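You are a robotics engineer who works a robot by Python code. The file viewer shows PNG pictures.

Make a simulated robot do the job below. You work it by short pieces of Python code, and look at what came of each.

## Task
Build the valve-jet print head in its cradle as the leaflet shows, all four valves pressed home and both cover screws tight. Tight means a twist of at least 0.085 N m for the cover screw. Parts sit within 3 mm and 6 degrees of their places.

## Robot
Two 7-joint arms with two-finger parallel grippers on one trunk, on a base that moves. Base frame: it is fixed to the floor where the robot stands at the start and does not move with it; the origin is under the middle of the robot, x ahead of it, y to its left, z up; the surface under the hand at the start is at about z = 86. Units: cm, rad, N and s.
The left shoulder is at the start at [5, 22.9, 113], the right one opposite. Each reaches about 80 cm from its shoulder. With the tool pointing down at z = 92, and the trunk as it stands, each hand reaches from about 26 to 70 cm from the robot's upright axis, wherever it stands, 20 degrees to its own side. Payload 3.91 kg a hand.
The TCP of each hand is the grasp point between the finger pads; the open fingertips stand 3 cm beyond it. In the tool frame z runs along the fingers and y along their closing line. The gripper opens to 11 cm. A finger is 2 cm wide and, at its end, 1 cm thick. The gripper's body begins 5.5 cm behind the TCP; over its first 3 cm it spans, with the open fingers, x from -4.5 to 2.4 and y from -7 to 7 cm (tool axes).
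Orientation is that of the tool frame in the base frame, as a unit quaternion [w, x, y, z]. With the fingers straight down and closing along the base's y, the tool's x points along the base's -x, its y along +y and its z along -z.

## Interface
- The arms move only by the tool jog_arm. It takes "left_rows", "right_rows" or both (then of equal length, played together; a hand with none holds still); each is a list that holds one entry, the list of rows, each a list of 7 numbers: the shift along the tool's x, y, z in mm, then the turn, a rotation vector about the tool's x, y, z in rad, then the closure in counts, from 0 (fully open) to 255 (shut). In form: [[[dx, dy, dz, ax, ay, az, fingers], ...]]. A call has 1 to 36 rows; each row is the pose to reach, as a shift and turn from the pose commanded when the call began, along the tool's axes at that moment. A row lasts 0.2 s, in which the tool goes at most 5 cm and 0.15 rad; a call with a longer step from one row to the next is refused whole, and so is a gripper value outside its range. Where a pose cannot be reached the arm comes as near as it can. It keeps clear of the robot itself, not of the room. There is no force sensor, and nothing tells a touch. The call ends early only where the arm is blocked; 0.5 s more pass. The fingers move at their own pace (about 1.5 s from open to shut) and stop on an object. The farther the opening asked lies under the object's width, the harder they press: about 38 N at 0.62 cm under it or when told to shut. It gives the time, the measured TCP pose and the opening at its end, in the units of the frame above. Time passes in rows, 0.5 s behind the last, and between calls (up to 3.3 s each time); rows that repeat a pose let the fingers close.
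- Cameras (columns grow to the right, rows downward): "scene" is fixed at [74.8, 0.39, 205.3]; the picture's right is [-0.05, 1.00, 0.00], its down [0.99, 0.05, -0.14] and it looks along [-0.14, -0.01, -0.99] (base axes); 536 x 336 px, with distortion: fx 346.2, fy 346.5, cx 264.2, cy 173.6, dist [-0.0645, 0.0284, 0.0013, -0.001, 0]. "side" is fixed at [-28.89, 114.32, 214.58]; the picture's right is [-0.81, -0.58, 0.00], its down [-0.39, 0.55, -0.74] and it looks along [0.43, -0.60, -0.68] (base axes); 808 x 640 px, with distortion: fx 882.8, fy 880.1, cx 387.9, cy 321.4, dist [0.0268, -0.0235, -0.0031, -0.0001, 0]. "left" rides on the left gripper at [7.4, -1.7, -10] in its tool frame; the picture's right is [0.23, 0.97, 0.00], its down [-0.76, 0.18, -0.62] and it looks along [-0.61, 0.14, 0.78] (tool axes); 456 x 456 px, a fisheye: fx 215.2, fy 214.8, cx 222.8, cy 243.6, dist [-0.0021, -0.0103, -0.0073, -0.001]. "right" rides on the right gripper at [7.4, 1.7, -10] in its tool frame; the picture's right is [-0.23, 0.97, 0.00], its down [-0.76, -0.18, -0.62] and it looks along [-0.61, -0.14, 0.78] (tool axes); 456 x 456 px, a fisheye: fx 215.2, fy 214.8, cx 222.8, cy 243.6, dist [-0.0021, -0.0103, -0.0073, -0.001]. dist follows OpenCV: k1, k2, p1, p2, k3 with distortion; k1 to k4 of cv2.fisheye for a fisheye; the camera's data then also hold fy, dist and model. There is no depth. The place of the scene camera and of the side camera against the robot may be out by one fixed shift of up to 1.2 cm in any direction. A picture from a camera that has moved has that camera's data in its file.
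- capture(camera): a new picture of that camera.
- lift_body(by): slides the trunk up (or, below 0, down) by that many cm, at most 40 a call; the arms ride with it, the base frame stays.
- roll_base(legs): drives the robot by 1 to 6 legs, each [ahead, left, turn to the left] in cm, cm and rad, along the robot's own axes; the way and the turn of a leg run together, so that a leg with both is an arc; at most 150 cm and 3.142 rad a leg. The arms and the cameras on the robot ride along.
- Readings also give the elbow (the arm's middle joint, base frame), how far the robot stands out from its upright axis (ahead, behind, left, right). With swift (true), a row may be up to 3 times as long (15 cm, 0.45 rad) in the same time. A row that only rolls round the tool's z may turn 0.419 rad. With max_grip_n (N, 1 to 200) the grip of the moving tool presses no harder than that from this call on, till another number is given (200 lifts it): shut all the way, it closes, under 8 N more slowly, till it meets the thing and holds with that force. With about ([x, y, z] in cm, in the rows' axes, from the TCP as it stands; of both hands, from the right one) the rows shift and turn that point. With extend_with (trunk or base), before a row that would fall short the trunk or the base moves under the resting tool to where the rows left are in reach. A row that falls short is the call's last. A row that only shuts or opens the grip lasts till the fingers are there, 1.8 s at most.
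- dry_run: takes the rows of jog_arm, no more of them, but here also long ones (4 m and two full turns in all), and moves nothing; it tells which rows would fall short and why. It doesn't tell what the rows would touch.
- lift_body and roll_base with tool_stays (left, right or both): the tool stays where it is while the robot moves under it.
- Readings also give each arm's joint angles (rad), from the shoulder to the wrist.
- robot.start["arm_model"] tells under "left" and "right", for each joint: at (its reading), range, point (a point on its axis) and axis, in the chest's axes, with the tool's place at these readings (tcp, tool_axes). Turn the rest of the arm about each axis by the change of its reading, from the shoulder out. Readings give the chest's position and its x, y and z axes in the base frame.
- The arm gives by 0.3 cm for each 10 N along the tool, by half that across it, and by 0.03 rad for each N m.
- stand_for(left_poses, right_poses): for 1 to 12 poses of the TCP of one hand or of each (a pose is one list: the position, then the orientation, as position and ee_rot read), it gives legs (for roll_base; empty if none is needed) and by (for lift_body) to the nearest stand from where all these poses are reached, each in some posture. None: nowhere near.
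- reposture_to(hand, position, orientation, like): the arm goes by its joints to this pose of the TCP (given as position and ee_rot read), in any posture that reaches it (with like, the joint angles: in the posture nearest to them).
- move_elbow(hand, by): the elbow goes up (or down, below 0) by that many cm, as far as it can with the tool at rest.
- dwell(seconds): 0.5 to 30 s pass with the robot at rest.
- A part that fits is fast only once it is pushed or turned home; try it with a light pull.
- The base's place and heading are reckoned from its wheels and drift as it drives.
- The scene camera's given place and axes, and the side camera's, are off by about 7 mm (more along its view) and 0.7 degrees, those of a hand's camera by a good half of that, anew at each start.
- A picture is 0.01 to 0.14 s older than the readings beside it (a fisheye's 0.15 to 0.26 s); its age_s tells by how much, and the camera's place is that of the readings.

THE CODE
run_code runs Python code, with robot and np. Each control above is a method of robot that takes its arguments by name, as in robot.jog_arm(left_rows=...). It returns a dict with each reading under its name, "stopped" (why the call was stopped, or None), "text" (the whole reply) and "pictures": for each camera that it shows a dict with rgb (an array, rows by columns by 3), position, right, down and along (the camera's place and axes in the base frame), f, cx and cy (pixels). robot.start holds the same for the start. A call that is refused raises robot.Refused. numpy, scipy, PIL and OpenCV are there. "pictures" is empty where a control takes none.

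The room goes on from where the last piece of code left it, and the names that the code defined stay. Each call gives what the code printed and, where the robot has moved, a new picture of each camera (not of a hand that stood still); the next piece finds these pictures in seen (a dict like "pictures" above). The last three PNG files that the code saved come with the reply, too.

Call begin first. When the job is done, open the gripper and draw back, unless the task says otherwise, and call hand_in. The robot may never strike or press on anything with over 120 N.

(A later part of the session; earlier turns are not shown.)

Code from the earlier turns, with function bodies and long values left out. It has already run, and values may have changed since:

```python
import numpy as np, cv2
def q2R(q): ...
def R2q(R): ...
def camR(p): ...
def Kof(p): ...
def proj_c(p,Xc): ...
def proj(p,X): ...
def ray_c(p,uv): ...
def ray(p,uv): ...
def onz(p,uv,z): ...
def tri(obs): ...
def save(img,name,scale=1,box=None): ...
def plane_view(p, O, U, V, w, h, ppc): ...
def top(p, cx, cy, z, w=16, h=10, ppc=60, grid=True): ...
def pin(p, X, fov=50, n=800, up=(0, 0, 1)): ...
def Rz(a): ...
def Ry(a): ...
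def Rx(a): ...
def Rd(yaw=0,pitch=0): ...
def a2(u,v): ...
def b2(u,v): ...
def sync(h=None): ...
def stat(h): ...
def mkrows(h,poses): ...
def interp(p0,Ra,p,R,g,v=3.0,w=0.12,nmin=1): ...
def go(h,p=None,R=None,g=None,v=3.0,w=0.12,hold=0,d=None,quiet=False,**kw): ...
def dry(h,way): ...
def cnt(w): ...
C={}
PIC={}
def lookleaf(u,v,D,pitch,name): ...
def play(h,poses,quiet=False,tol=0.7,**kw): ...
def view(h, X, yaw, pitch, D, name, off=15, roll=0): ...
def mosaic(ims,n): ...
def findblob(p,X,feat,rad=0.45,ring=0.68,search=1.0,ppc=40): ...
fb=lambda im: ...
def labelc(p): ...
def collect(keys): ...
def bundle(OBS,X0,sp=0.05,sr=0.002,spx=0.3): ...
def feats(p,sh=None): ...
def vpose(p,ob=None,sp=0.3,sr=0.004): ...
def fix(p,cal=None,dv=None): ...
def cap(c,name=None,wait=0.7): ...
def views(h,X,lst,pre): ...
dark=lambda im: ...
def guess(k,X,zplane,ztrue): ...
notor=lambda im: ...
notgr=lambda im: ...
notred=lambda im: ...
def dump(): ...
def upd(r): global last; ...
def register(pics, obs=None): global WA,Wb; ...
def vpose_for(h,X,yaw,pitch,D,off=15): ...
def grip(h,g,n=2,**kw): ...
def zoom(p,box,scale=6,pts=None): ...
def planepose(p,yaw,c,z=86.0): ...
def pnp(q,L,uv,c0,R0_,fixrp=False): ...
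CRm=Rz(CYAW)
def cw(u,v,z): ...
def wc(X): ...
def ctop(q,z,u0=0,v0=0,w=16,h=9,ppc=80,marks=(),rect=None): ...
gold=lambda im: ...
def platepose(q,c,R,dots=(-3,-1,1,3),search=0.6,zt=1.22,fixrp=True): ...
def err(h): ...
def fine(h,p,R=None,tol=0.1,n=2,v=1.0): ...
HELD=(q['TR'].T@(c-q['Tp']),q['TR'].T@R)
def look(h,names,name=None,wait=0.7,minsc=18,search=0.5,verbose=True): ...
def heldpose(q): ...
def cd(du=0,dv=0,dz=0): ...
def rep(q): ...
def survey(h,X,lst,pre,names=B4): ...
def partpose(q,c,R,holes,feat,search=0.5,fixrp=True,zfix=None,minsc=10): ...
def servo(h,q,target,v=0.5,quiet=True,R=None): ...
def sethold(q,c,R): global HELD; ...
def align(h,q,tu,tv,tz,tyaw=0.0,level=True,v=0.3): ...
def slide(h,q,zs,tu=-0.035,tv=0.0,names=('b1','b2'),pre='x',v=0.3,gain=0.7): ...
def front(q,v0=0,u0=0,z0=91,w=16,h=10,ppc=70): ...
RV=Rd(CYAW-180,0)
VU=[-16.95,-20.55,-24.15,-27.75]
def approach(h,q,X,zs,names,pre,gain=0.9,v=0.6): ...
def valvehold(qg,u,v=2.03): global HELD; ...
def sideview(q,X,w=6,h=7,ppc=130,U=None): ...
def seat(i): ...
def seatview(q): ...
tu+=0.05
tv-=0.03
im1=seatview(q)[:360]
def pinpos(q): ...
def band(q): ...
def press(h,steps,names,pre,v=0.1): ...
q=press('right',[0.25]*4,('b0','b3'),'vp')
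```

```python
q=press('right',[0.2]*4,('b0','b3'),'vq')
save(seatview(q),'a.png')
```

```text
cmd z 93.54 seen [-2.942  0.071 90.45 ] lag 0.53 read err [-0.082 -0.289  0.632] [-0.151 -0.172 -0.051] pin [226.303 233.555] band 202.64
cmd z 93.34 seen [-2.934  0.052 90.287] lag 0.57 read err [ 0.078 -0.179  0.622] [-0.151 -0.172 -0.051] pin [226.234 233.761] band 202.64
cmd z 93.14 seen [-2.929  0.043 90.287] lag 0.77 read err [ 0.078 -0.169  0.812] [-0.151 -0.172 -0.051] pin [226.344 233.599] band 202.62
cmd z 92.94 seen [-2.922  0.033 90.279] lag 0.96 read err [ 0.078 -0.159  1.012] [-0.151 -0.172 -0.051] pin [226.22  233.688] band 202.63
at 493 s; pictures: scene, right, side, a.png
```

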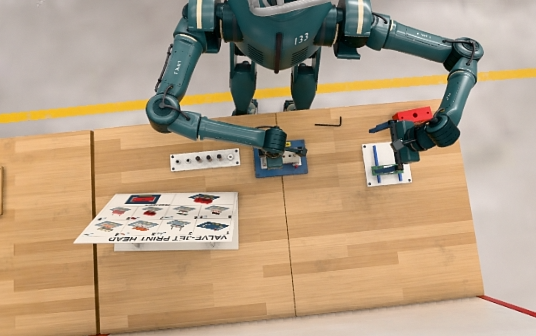

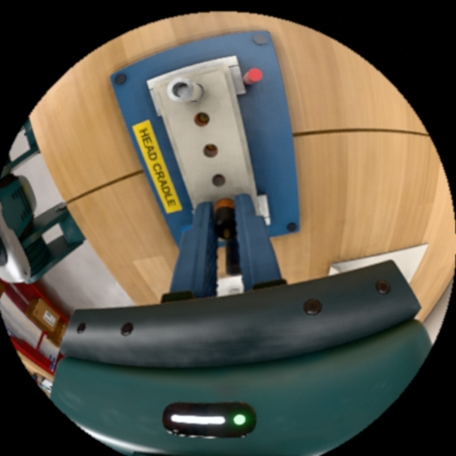

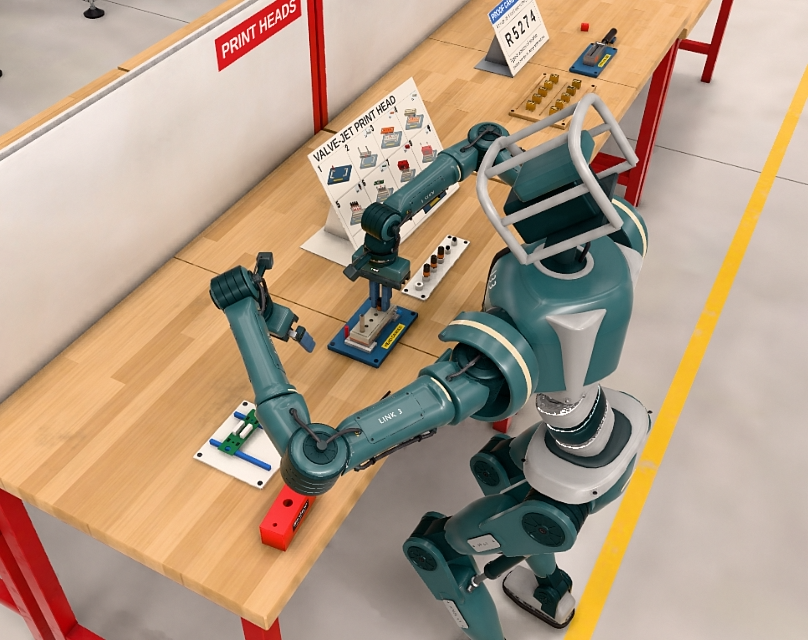

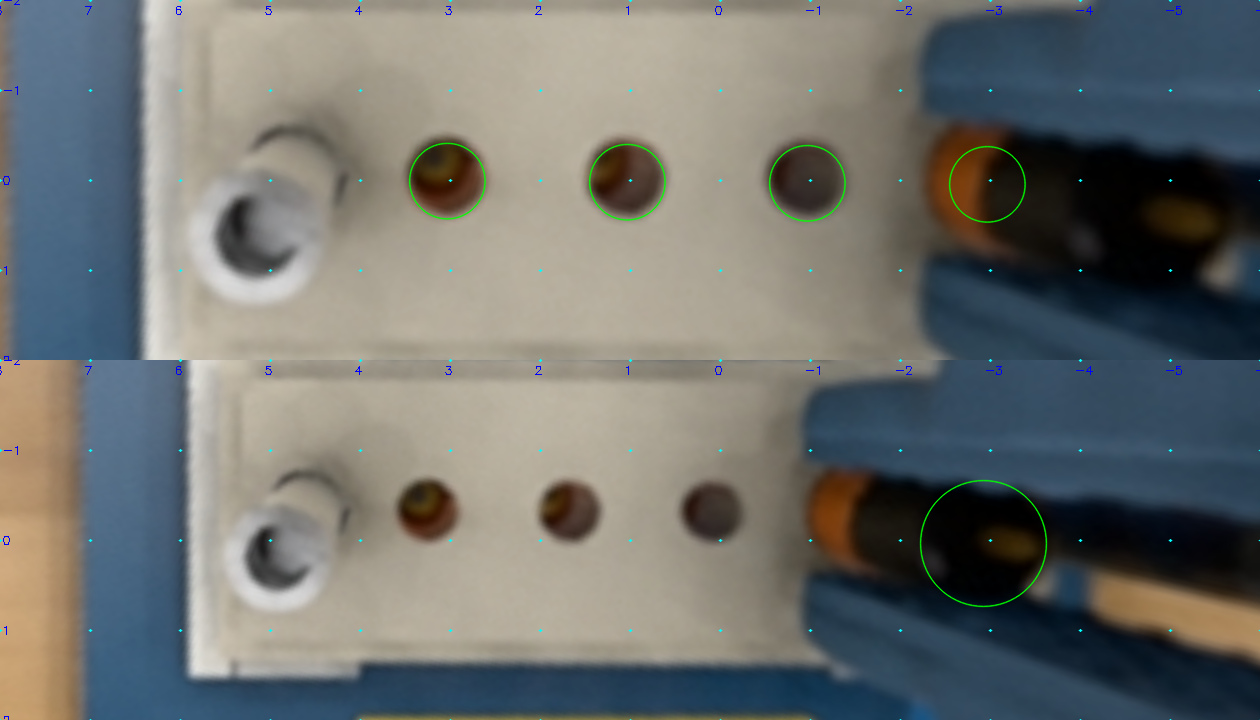

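```python
def release_up(h,lag,w=3.2,up=7):
    go(h,d=[0,0,lag],v=0.25,quiet=True,tol=1.6); grip(h,cnt(w),quiet=True); go(h,d=[0,0,2.5],v=0.6,quiet=True); go(h,d=[0,0,up-2.5],v=1.5,quiet=True)
def fetch_valve(k):
    global HELD
    go('right',cw(VU[k],2.03,100),RV,v=2.5,quiet=True)
    go('right',cw(VU[k],2.03,95.2),v=1.0,quiet=True)
    q=look('right',['r0','r3'],'v%d'%k,search=0.7); print(wc(q['Tp']))
    q=approach('right',q,cw(VU[k],2.03,0),[92.5,91.3],['r0','r3'],'v%da'%k)
    w_=wc(q['Tp'])
    if abs(w_[0]-VU[k])>0.15 or abs(w_[1]-2.03)>0.08: q=approach('right',q,cw(VU[k],2.03,0),[91.25],['r0','r3'],'v%dx'%k)
    grip('right',255,quiet=True); upd(robot.dwell(seconds=0.6)); stat('right')
    qg=look('right',['r0','r3'],'v%db'%k); print(wc(qg['Tp']),'band',band(qg))
    c=cw(VU[k],2.03,87.7); HELD=(qg['TR'].T@(c-qg['Tp']),qg['TR'].T@CRm); print('held',HELD[0])
    go('right',d=[0,0,1.5],v=0.3,quiet=True); go('right',d=[0,0,8],v=1.5,quiet=True)
    q=look('right',[],'v%dc'%k); print('band',band(q),'gap',last['right_finger_gap'])
    assert 1.2<last['right_finger_gap']<1.45
def hover_valve(i):
    tu,tv=seat(i)
    go('right',cw(tu,tv,101.5),v=2.5,quiet=True)
    go('right',cw(tu,tv,98.8),v=0.6,quiet=True)
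    q=look('right',['b0','b3'],'vi%d'%i); rep(q)
    q=slide('right',q,[93.5,92.5,91.9],tu,tv,('b0','b3'),'vi%d_'%i,gain=0.8)
    return q
release_up('right',0.9)
fetch_valve(1)
q=hover_valve(1)
save(seatview(q),'a.png')
save(np.hstack([zoom(PIC[k],(180,160,280,280),4) for k in ('v1b','v1c','vi1_2')]),'b.png')
```

```text
look ['r0', 'r3'] dv [ 0.069 -0.054 -0.035] [-0.018 -0.021 -0.032] res [-0.03  0.1   0.05 -0.08]
[-20.719   2.16   95.125]
tcp [-20.644   2.027  92.516] err [ 0.038 -0.177 -0.035] [-0.162 -0.01  -0.051]
tcp [-20.614   2.124  91.357] err [-0.068 -0.271  0.091] [-0.162 -0.01  -0.051]
tcp [-20.519   2.008  91.288] err [-0.095 -0.119  0.199] [-0.162 -0.01  -0.051]
right t 508.1 meas [ 52.51  -14.458  91.45 ] err [-0.095 -0.119  0.199] rot err deg [-0.162 -0.01  -0.051] gap 1.32 stop None
look ['r0', 'r3'] dv [-0.048 -0.164 -0.156] [-0.045 -0.007 -0.015] res [-0.17  0.14  0.16 -0.1 ]
[-20.517   2.009  91.294] band 203.29694407072841
held [-0.02  -0.02   3.594]
band 202.59330794341676 gap 1.32
look ['b0', 'b3'] dv [ 0.024 -0.036 -0.095] [-0.037 -0.008 -0.076] res [-0.06  0.15  0.05 -0.14]
held part in cradle frame [-1.125  0.048 95.351] [-0.061 -0.008 -0.002]
held part in cradle frame [-1.065  0.037 93.342] [-0.101 -0.03  -0.04 ]
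   err [-0.132 -0.199  0.031] [-0.162 -0.01  -0.051]
held part in cradle frame [-1.058  0.103 92.459] [-0.063 -0.054  0.013]
   err [-0.017 -0.319 -0.047] [-0.162 -0.01  -0.051]
held part in cradle frame [-0.942  0.08  91.915] [-0.078 -0.011  0.015]
   err [-0.054 -0.2    0.062] [-0.162 -0.01  -0.051]
at 522 s; pictures: scene, right, side, a.png, b.png
```

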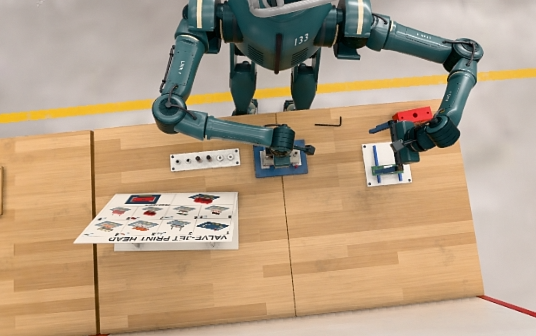

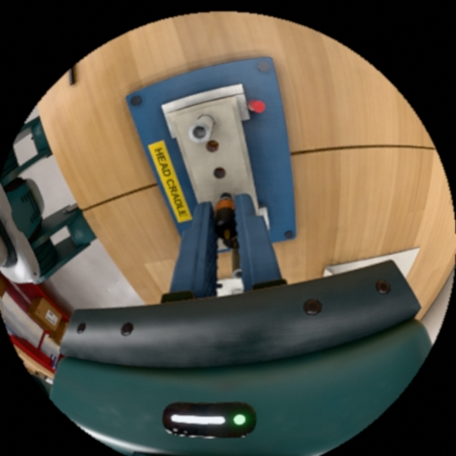

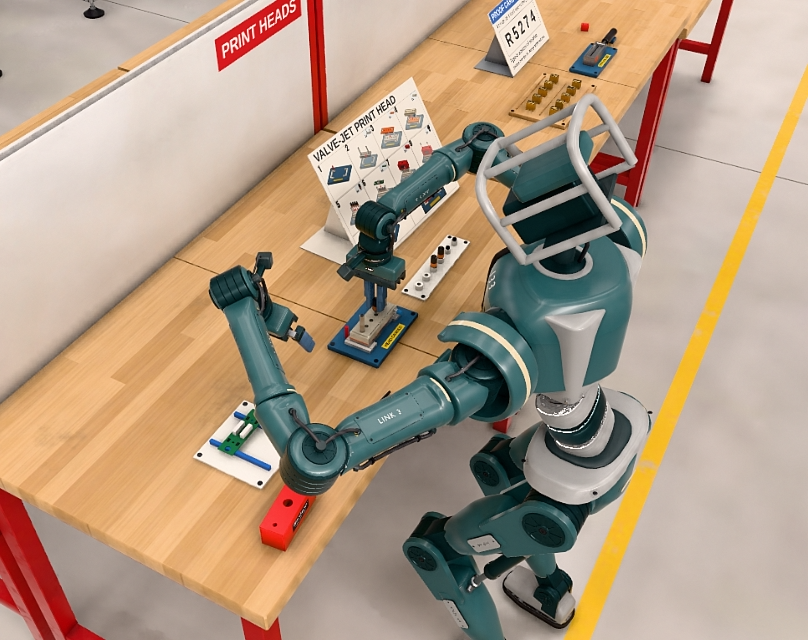

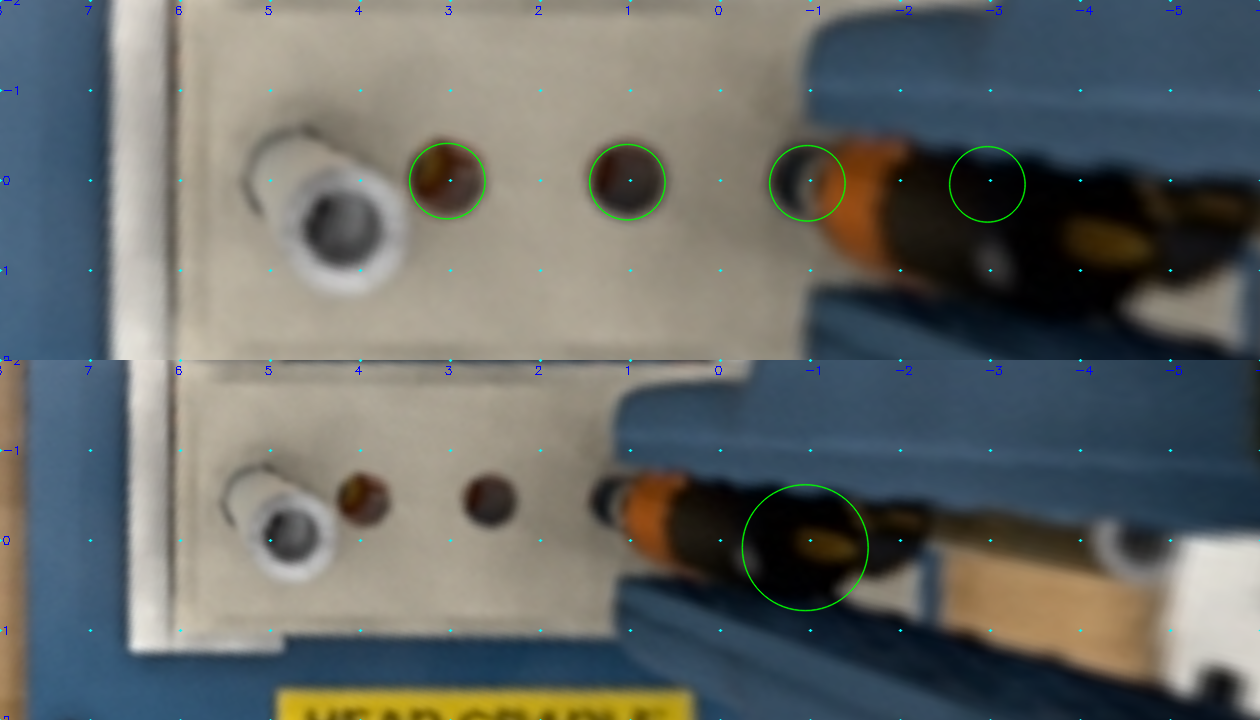

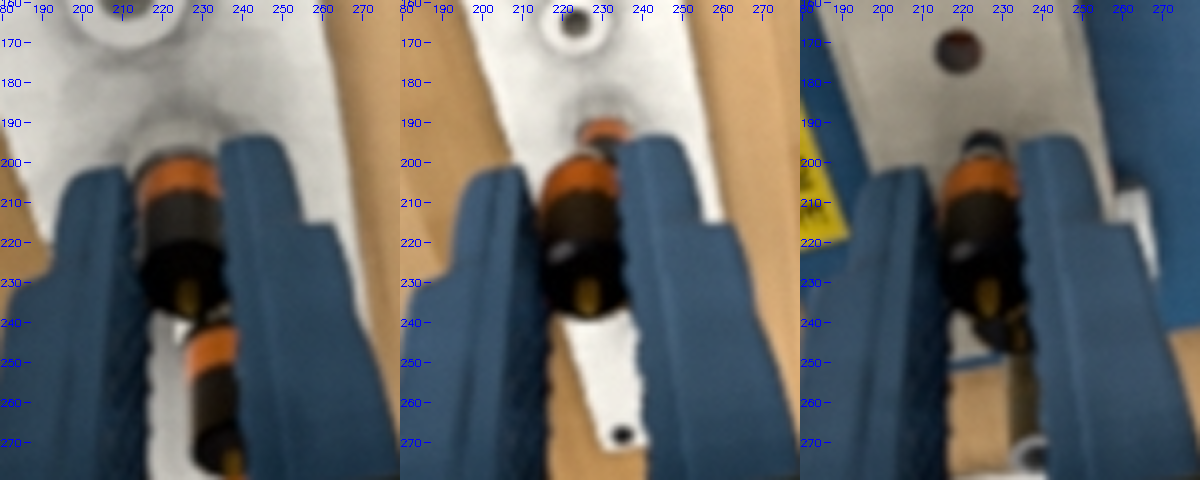

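```python
def insert_valve(q,i):
    tu,tv=seat(i); tv+=0.01
    q=slide('right',q,[91.62],tu,tv,('b0','b3'),'vj%d'%i,gain=0.7,v=0.15)
    w_=wc(heldpose(q)[0])
    if np.hypot(w_[0]-tu,w_[1]-tv)>0.07: q=slide('right',q,[91.55],tu,tv,('b0','b3'),'vjj%d'%i,gain=0.7,v=0.15)
    im=seatview(q)[:360]
    q=slide('right',q,[91.15],tu,tv,('b0','b3'),'vk%d'%i,gain=0.4,v=0.12)
    z0=wc(heldpose(q)[0])[2]; lag0=q['Tp'][2]-C['right'][0][2]
    if z0>91.33: print('not entered'); return q,im,None
    for n in range(12):
        q=press('right',[0.25],('b0','b3'),'vp%d_%d'%(i,n))
        lag=q['Tp'][2]-C['right'][0][2]
        if lag>0.95: break
    return q,im,lag
q,im,lag=insert_valve(q,1)
save(np.vstack([im,seatview(q)]),'a.png')
```

```text
held part in cradle frame [-0.898  0.075 91.64 ] [-0.078 -0.034  0.01 ]
   err [-0.123 -0.107 -0.043] [-0.162 -0.01  -0.051]
held part in cradle frame [-1.044 -0.019 91.504] [-0.077 -0.036  0.006]
   err [-0.053 -0.224 -0.073] [-0.162 -0.01  -0.051]
held part in cradle frame [-1.042 -0.02  91.166] [-0.059 -0.113 -0.05 ]
   err [ 0.105 -0.312  0.001] [-0.076 -0.086 -0.051]
cmd z 94.56 seen [-1.034 -0.018 91.011] lag 0.05 read err [ 0.005 -0.332  0.041] [-0.237 -0.096 -0.051] pin [225.867 235.356] band 203.28
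cmd z 94.31 seen [-1.022 -0.021 90.915] lag 0.20 read err [ 0.005 -0.202  0.261] [-0.313 -0.182 -0.137] pin [226.018 235.103] band 203.32
cmd z 94.06 seen [-1.031 -0.012 90.816] lag 0.35 read err [ 0.045 -0.252  0.541] [ 0.01  -0.162 -0.051] pin [226.463 234.354] band 203.34
cmd z 93.81 seen [-1.023 -0.013 90.71 ] lag 0.50 read err [-0.055 -0.282  0.601] [ 0.01  -0.162 -0.051] pin [226.115 234.831] band 203.35
cmd z 93.56 seen [-1.017 -0.015 90.392] lag 0.43 read err [ 0.025 -0.302  0.581] [ 0.021 -0.324 -0.051] pin [226.404 234.42 ] band 203.36
cmd z 93.31 seen [-1.01  -0.012 90.302] lag 0.59 read err [ 0.005 -0.182  0.741] [ 0.01  -0.162 -0.051] pin [226.633 233.969] band 203.37
cmd z 93.06 seen [-1.    -0.014 90.303] lag 0.84 read err [ 0.005 -0.172  0.981] [ 0.021 -0.324 -0.051] pin [226.633 234.011] band 203.36
cmd z 92.81 seen [-0.984 -0.027 90.297] lag 1.08 read err [ 0.005 -0.162  1.231] [ 0.021 -0.324 -0.051] pin [226.438 234.251] band 203.38
at 539 s; pictures: scene, right, side, a.png
```

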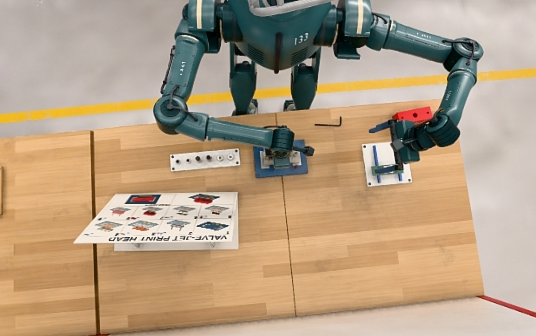

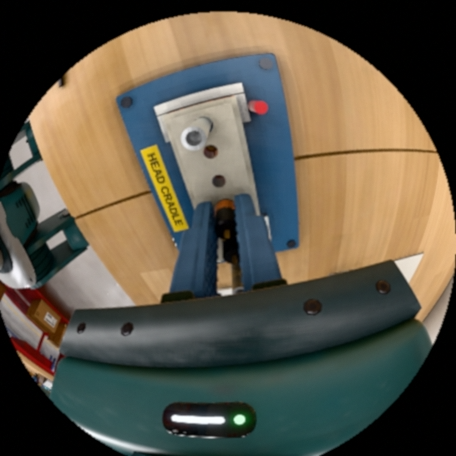

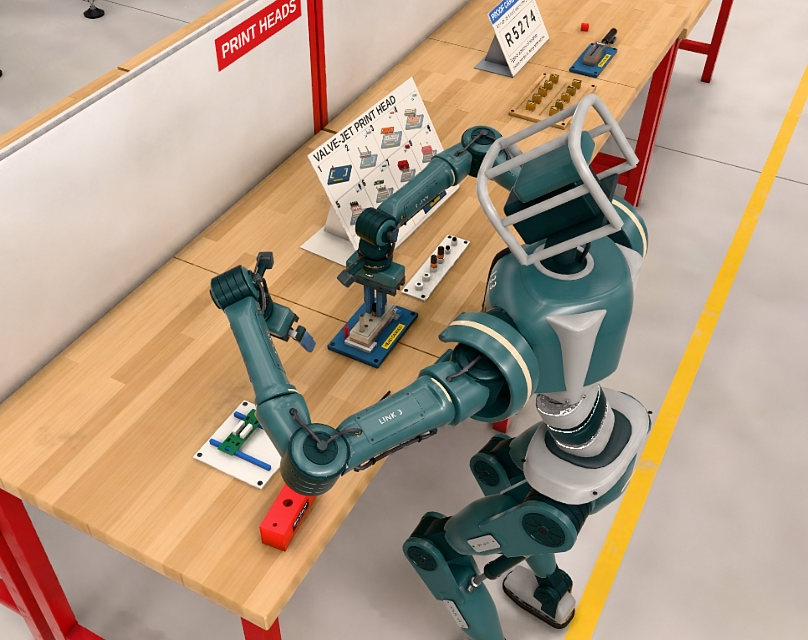

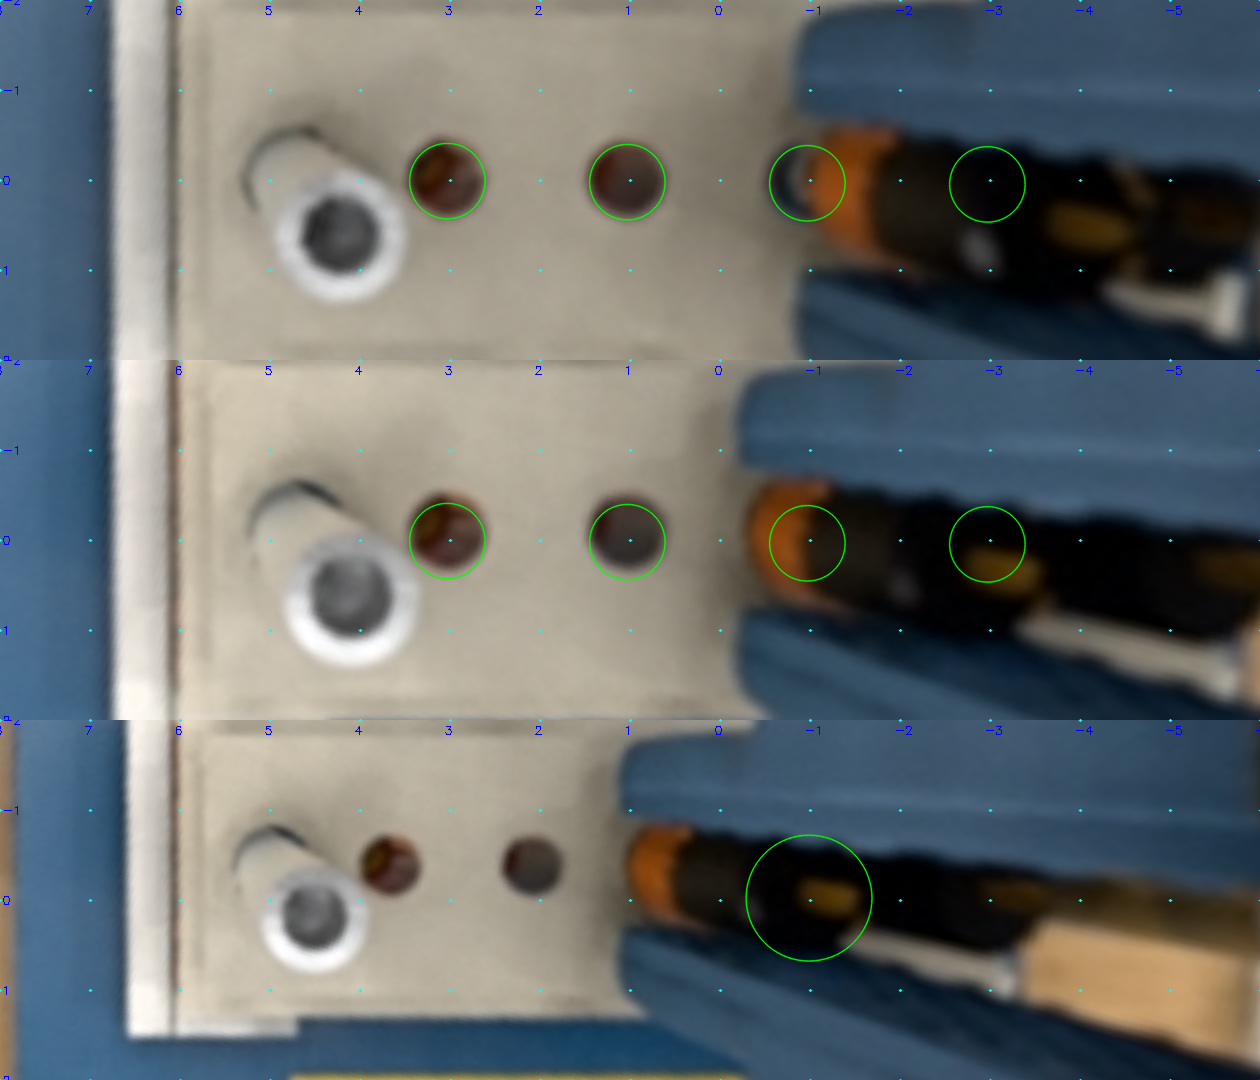

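```python
release_up('right',1.05)
SEAT={}
def holes(q,idx):
    for i in idx:
        u=[-3,-1,1,3][i]; uv,s_,Y=findblob(q,cw(u+0.03,0,90.43),dark,rad=0.42,ring=0.65,search=0.3); print('seat',i,wc(Y),'%.0f'%s_); SEAT[i]=wc(Y)[:2]
def seat(i):
    return tuple(SEAT[i]) if i in SEAT else ([-3,-1,1,3][i]+0.035,0.0)
q=look('right',['b0','b3'],'vh'); holes(q,[2,3])
fetch_valve(2)
q=hover_valve(2)
save(seatview(q),'a.png')
```

```text
look ['b0', 'b3'] dv [ 0.087  0.055 -0.047] [ 0.01  -0.034 -0.093] res [-0.01  0.13  0.02 -0.16]
seat 2 [ 1.028 -0.082 90.43 ] 104
seat 3 [ 3.028 -0.086 90.43 ] 101
look ['r0', 'r3'] dv [-0.12   0.025 -0.029] [-0.001  0.029  0.023] res [-0.08  0.05  0.03 -0.05]
[-24.418   2.268  95.231]
tcp [-24.136   1.897  92.498] err [ 0.118 -0.258  0.071] [-0.     0.    -0.051]
tcp [-24.112   1.998  91.21 ] err [ 0.025 -0.1   -0.05 ] [ 0.   -0.    0.11]
right t 554.1 meas [ 52.997 -18.099  91.23 ] err [ 0.025 -0.11  -0.04 ] rot err deg [-0.     0.    -0.051] gap 1.34 stop None
look ['r0', 'r3'] dv [-0.076 -0.093 -0.008] [-0.015  0.011  0.016] res [-0.01  0.04 -0.01 -0.  ]
[-24.117   2.012  91.222] band 203.33805457196416
held [-0.033 -0.017  3.522]
band 202.92875246409463 gap 1.34
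look ['b0', 'b3'] dv [-0.07  -0.023 -0.1  ] [-0.028  0.02  -0.106] res [-0.08  0.23  0.01 -0.23]
held part in cradle frame [ 0.806 -0.08  95.308] [0.04  0.012 0.01 ]
held part in cradle frame [ 0.924 -0.023 93.503] [ 0.009  0.026 -0.022]
   err [-0.028 -0.217  0.178] [ 0.   -0.    0.11]
held part in cradle frame [ 1.015 -0.12  92.479] [ 0.008  0.019 -0.042]
   err [-0.074 -0.146  0.041] [ 0.   -0.    0.11]
held part in cradle frame [ 1.014 -0.019 91.797] [-0.001  0.021  0.007]
   err [ 0.037 -0.142 -0.041] [ 0.   -0.    0.11]
at 569 s; pictures: scene, right, side, a.png
```

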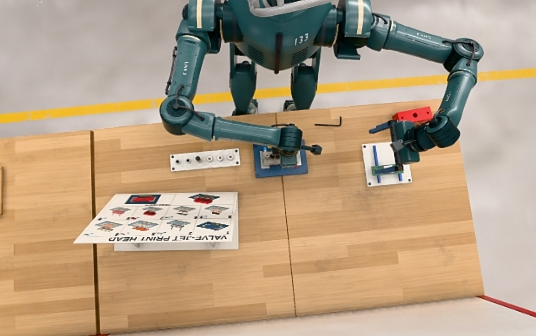

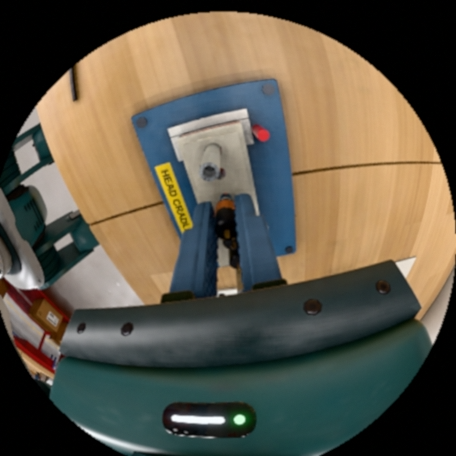

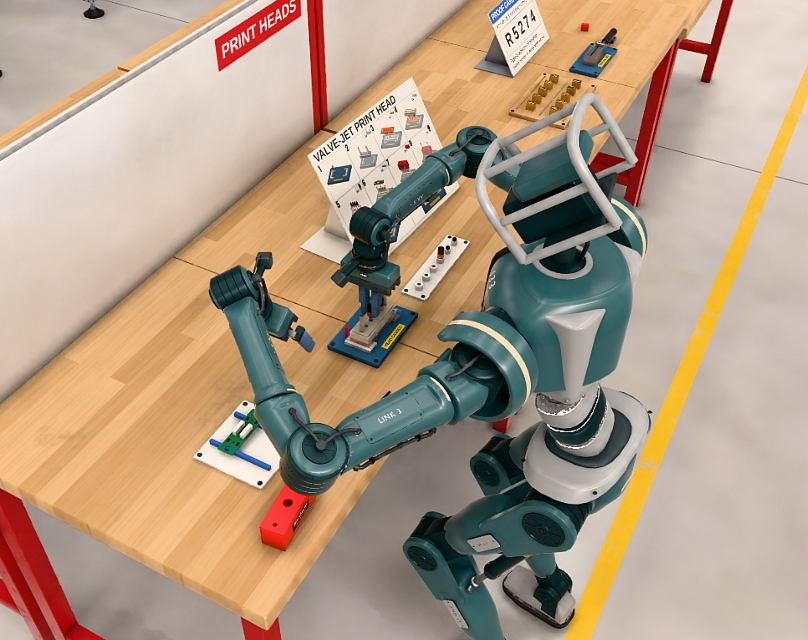

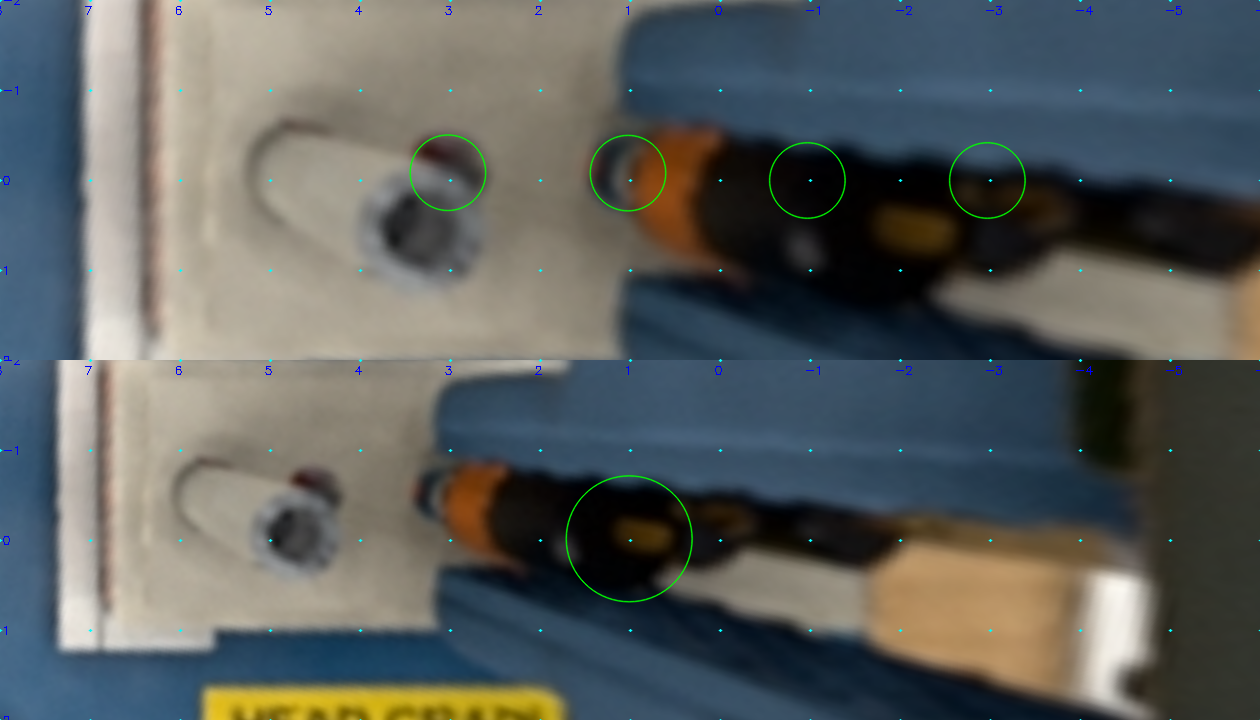

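```python
SEAT[2]=np.array([1.03,-0.06])
q,im,lag=insert_valve(q,2)
save(np.vstack([im,seatview(q)]),'a.png')
```

```text
held part in cradle frame [ 1.01  -0.024 91.657] [-0.101  0.027 -0.003]
   err [-0.003 -0.186  0.056] [-0.     0.    -0.051]
held part in cradle frame [ 1.012 -0.076 91.19 ] [-0.094  0.024 -0.032]
   err [-0.062 -0.235  0.124] [-0.     0.    -0.051]
cmd z 94.48 seen [ 1.017 -0.064 91.098] lag 0.14 read err [-0.042 -0.225  0.284] [ 0.01  -0.162 -0.051] pin [226.727 234.139] band 203.29
cmd z 94.23 seen [ 1.013 -0.07  90.957] lag 0.25 read err [ 0.008 -0.275  0.434] [ 0.01  -0.162 -0.051] pin [226.634 234.334] band 203.33
cmd z 93.98 seen [ 1.019 -0.067 90.853] lag 0.40 read err [-0.152 -0.225  0.544] [ 0.01  -0.162 -0.051] pin [226.655 234.23 ] band 203.27
cmd z 93.73 seen [ 1.016 -0.064 90.519] lag 0.31 read err [-0.142 -0.255  0.404] [ 0.01  -0.162 -0.051] pin [226.79  233.902] band 203.34
cmd z 93.48 seen [ 1.025 -0.057 90.372] lag 0.42 read err [-0.032 -0.285  0.494] [-0.065 -0.248 -0.137] pin [226.681 234.029] band 203.34
cmd z 93.23 seen [ 1.031 -0.06  90.375] lag 0.67 read err [-0.042 -0.275  0.744] [-0.065 -0.248 -0.137] pin [226.69 234.04] band 203.33
cmd z 92.98 seen [ 1.037 -0.066 90.358] lag 0.90 read err [-0.042 -0.265  0.984] [ 0.021 -0.323 -0.137] pin [226.621 234.013] band 203.33
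cmd z 92.73 seen [ 1.06  -0.067 90.378] lag 1.17 read err [-0.052 -0.255  1.234] [-0.131 -0.496 -0.051] pin [226.67  234.007] band 203.33
at 584 s; pictures: scene, right, side, a.png
```

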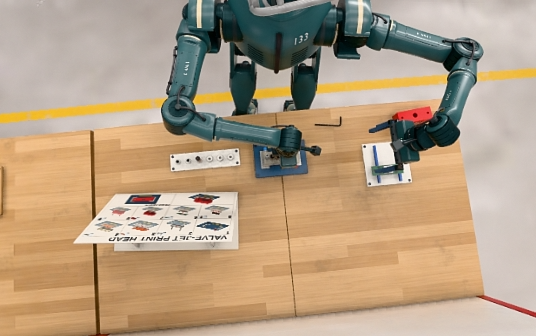

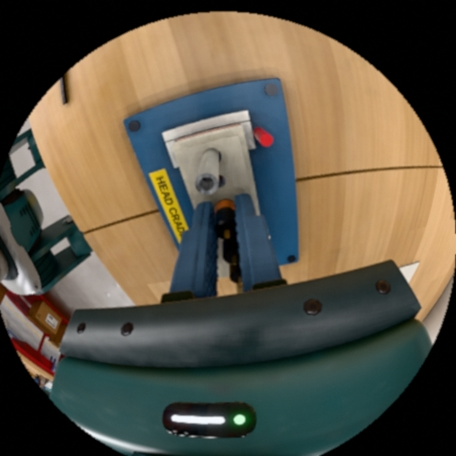

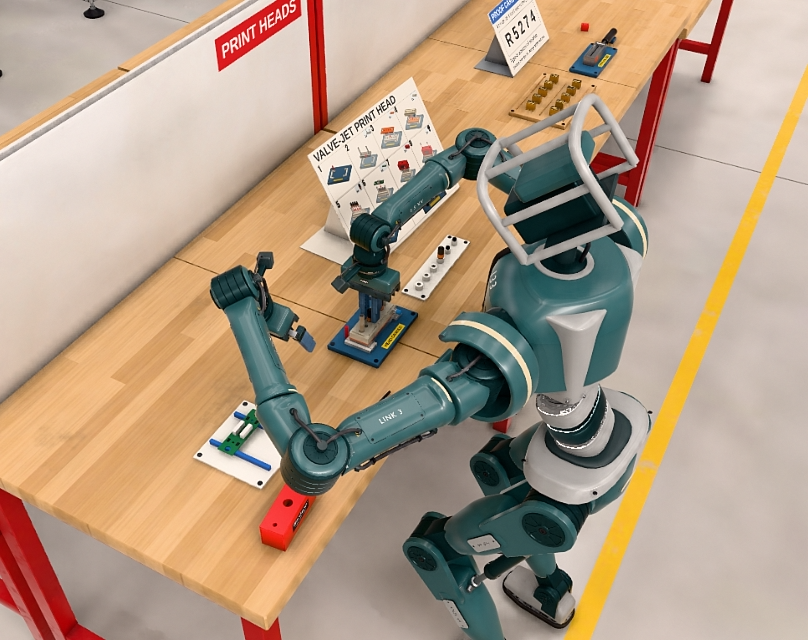

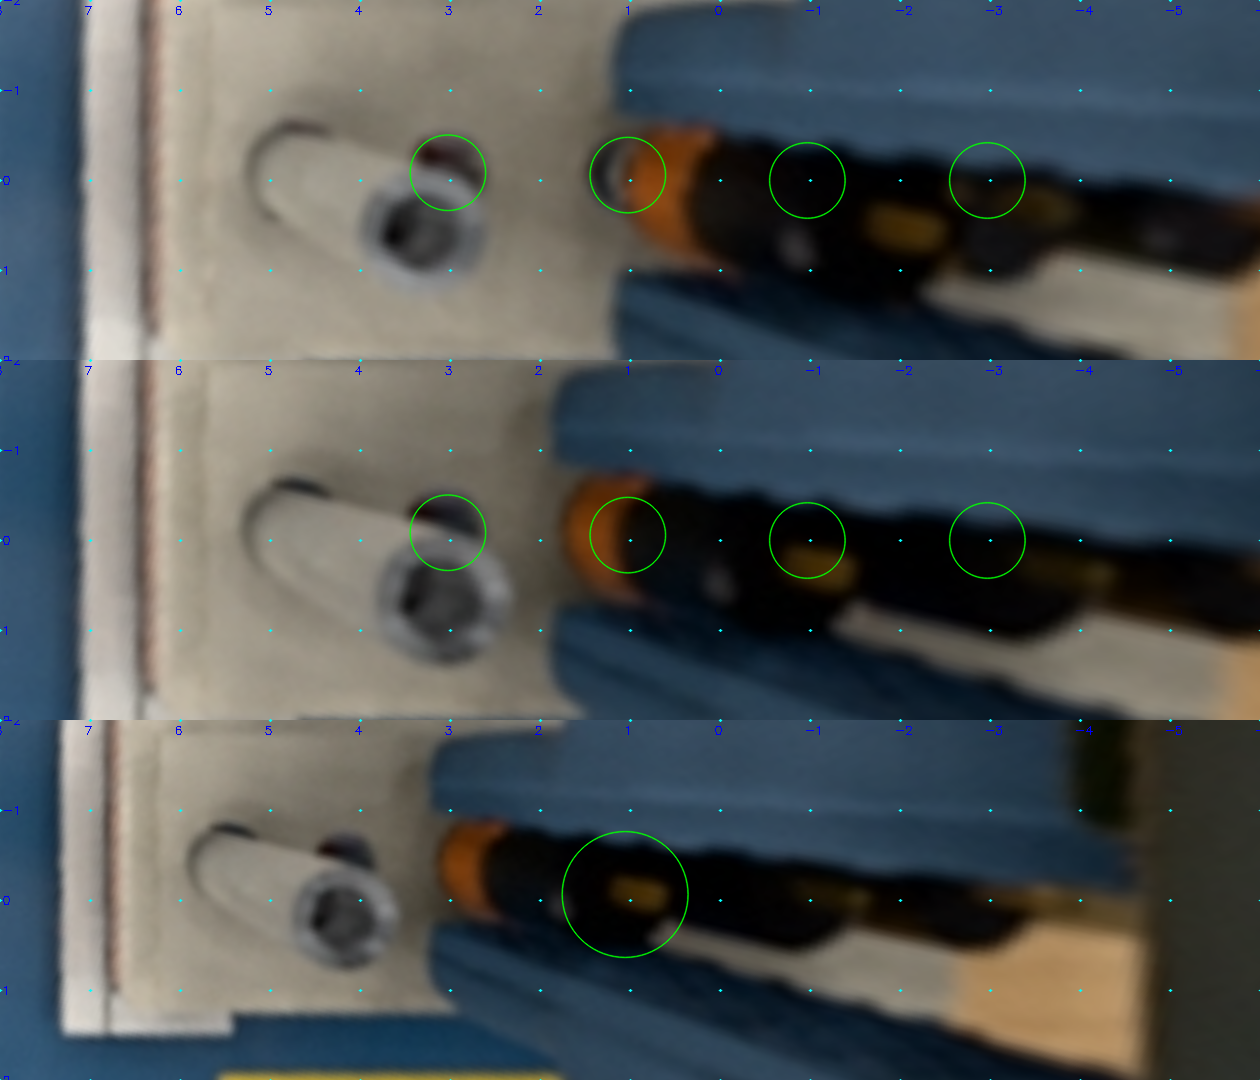

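```python
release_up('right',1.15)
go('right',cw(-3,0,101),quiet=True)
q=look('right',['b0','b3'],'vh'); holes(q,[3])
im0=ctop(q,90.43,1,0,14,4,90,marks=[(*seat(3),.42)])
fetch_valve(3)
q=hover_valve(3)
save(np.vstack([im0,seatview(q)]),'a.png')
```

```text
look ['b0', 'b3'] dv [-0.047  0.008  0.006] [ 0.003  0.032 -0.051] res [ 0.01  0.13 -0.06 -0.13]
seat 3 [ 3.097 -0.155 90.43 ] 84
look ['r0', 'r3'] dv [0.02  0.118 0.047] [ 0.046  0.001 -0.023] res [ 0.03  0.01 -0.04 -0.07]
[-27.846   2.171  95.297]
tcp [-27.767   2.045  92.552] err [-0.032 -0.223  0.137] [-0.237 -0.096  0.11 ]
tcp [-27.851   1.97   91.296] err [-0.063 -0.23   0.149] [-0.237 -0.096  0.024]
right t 599.7 meas [ 53.434 -21.919  91.3  ] err [-0.063 -0.24   0.149] rot err deg [-0.237 -0.096  0.024] gap 1.36 stop None
look ['r0', 'r3'] dv [ 0.017  0.035 -0.003] [ 0.009 -0.057  0.118] res [-0.11 -0.48  0.21  0.44]
[-27.846   1.962  91.297] band 201.32095855431152
held [ 0.112 -0.076  3.596]
band 201.37255214137875 gap 1.36
look ['b0', 'b3'] dv [ 0.126 -0.003 -0.067] [-0.009 -0.055 -0.081] res [-0.01  0.12  0.05 -0.13]
held part in cradle frame [ 3.015 -0.014 95.227] [-0.274 -0.477  0.135]
held part in cradle frame [ 3.112 -0.17  93.421] [-0.284 -0.473  0.18 ]
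   err [ 0.023 -0.161  0.057] [ 0.237  0.096 -0.051]
held part in cradle frame [ 3.109 -0.192 92.518] [-0.289 -0.447  0.165]
   err [ 0.003 -0.058  0.098] [ 0.237  0.096 -0.051]
held part in cradle frame [ 3.107 -0.095 91.876] [-0.298 -0.465  0.152]
   err [-0.119 -0.114  0.036] [ 0.237  0.096 -0.051]
at 615 s; pictures: scene, right, side, a.png
```

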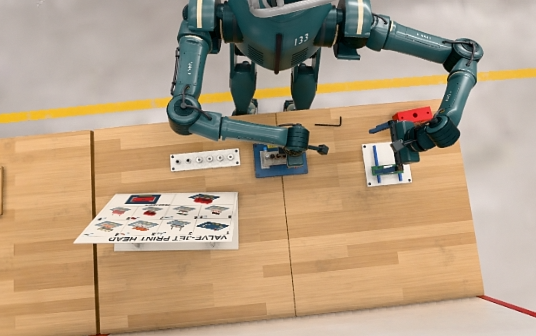

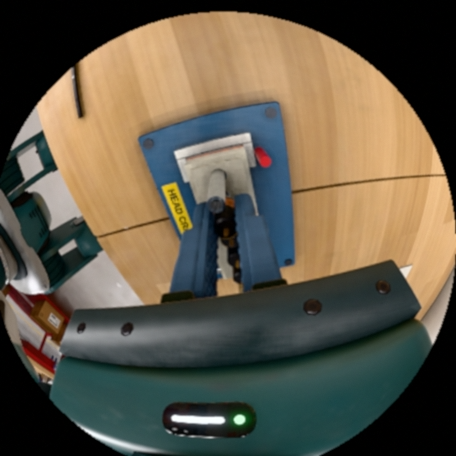

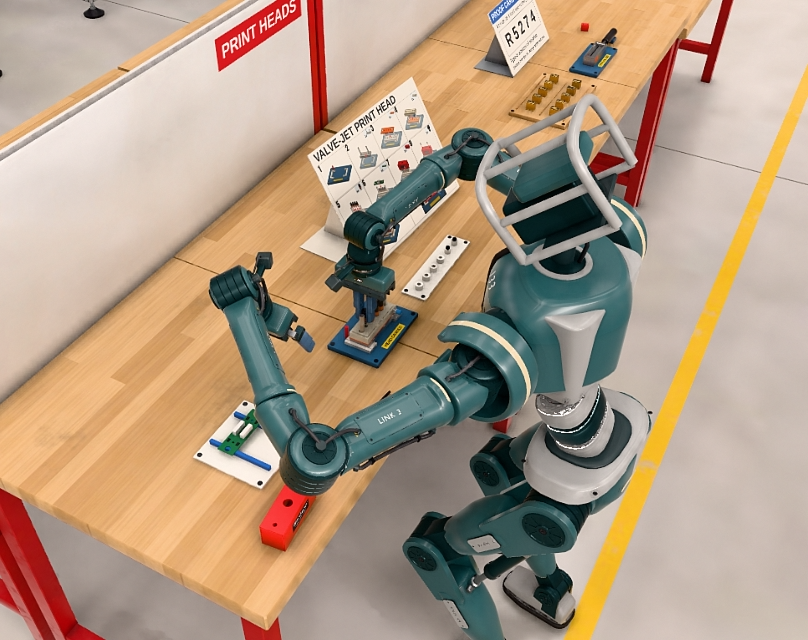

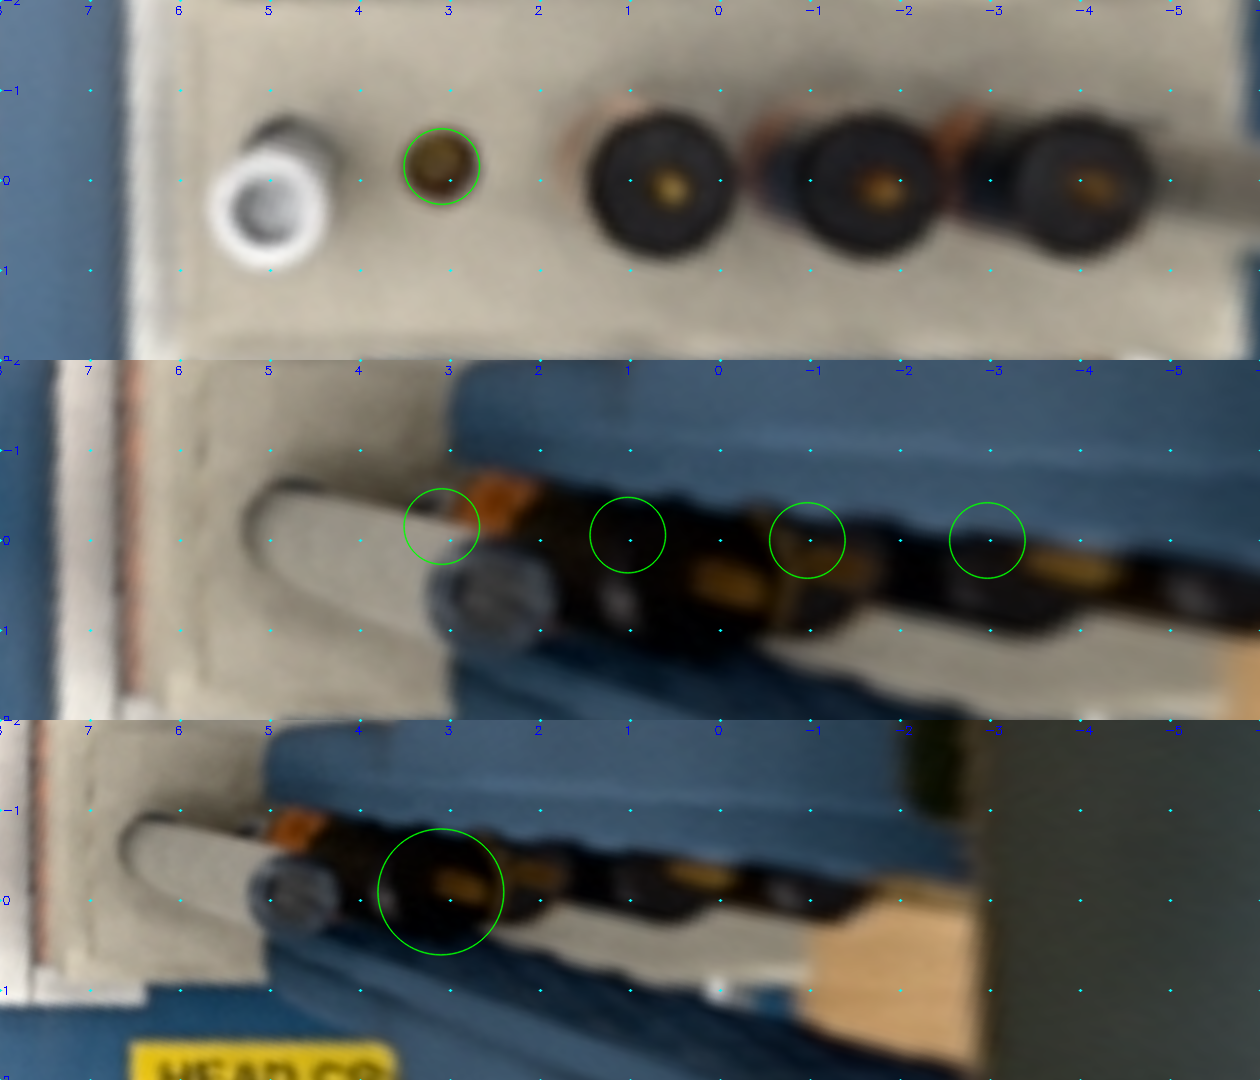

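```python
HELD=(np.array([0.112,-0.017,3.596]),HELD[1]); rep(q)
SEAT[3]=np.array([3.09,-0.15])
q,im,lag=insert_valve(q,3)
save(np.vstack([im,seatview(q)]),'a.png')
```

```text
held part in cradle frame [ 3.107 -0.154 91.876] [-0.298 -0.465  0.152]
held part in cradle frame [ 2.98  -0.168 91.565] [-0.328 -0.479  0.168]
   err [-0.011 -0.251 -0.058] [ 0.237  0.096 -0.051]
held part in cradle frame [ 3.105 -0.099 91.563] [-0.291 -0.453  0.167]
   err [-0.071 -0.155  0.047] [ 0.237  0.096 -0.051]
held part in cradle frame [ 2.979 -0.108 91.196] [-0.301 -0.487  0.174]
   err [-0.038 -0.381  0.02 ] [ 0.237  0.096 -0.051]
cmd z 94.60 seen [ 3.021 -0.092 90.996] lag -0.01 read err [-0.058 -0.261  0.03 ] [-0.334  0.141  0.024] pin [224.844 235.677] band 200.96
cmd z 94.35 seen [ 3.011 -0.084 90.899] lag 0.15 read err [-0.068 -0.301  0.27 ] [-0.086  0.076  0.024] pin [225.596 234.63 ] band 201.04
cmd z 94.10 seen [ 3.021 -0.07  90.774] lag 0.27 read err [-0.158 -0.211  0.43 ] [-0.076 -0.086  0.024] pin [225.799 234.214] band 201.03
cmd z 93.85 seen [ 3.027 -0.066 90.645] lag 0.39 read err [-0.138 -0.171  0.51 ] [-0.076 -0.086 -0.051] pin [225.415 232.441] band 201.19
cmd z 93.60 seen [ 3.041 -0.077 90.563] lag 0.56 read err [-0.068 -0.111  0.58 ] [-0.162 -0.01  -0.137] pin [225.178 232.81 ] band 201.04
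cmd z 93.35 seen [ 3.049 -0.069 90.201] lag 0.45 read err [-0.158 -0.231  0.53 ] [-0.162 -0.01  -0.137] pin [224.617 233.852] band 201.12
cmd z 93.10 seen [ 3.064 -0.075 90.205] lag 0.70 read err [-0.148 -0.231  0.78 ] [-0.086  0.076 -0.051] pin [224.907 233.121] band 201.26
cmd z 92.85 seen [ 3.07  -0.073 90.196] lag 0.94 read err [-0.148 -0.221  1.02 ] [-0.     0.    -0.051] pin [224.616 234.241] band 201.31
cmd z 92.60 seen [ 3.088 -0.073 90.198] lag 1.19 read err [-0.168 -0.211  1.27 ] [-0.065 -0.248 -0.051] pin [224.678 233.57 ] band 201.00
at 633 s; pictures: scene, right, side, a.png
```

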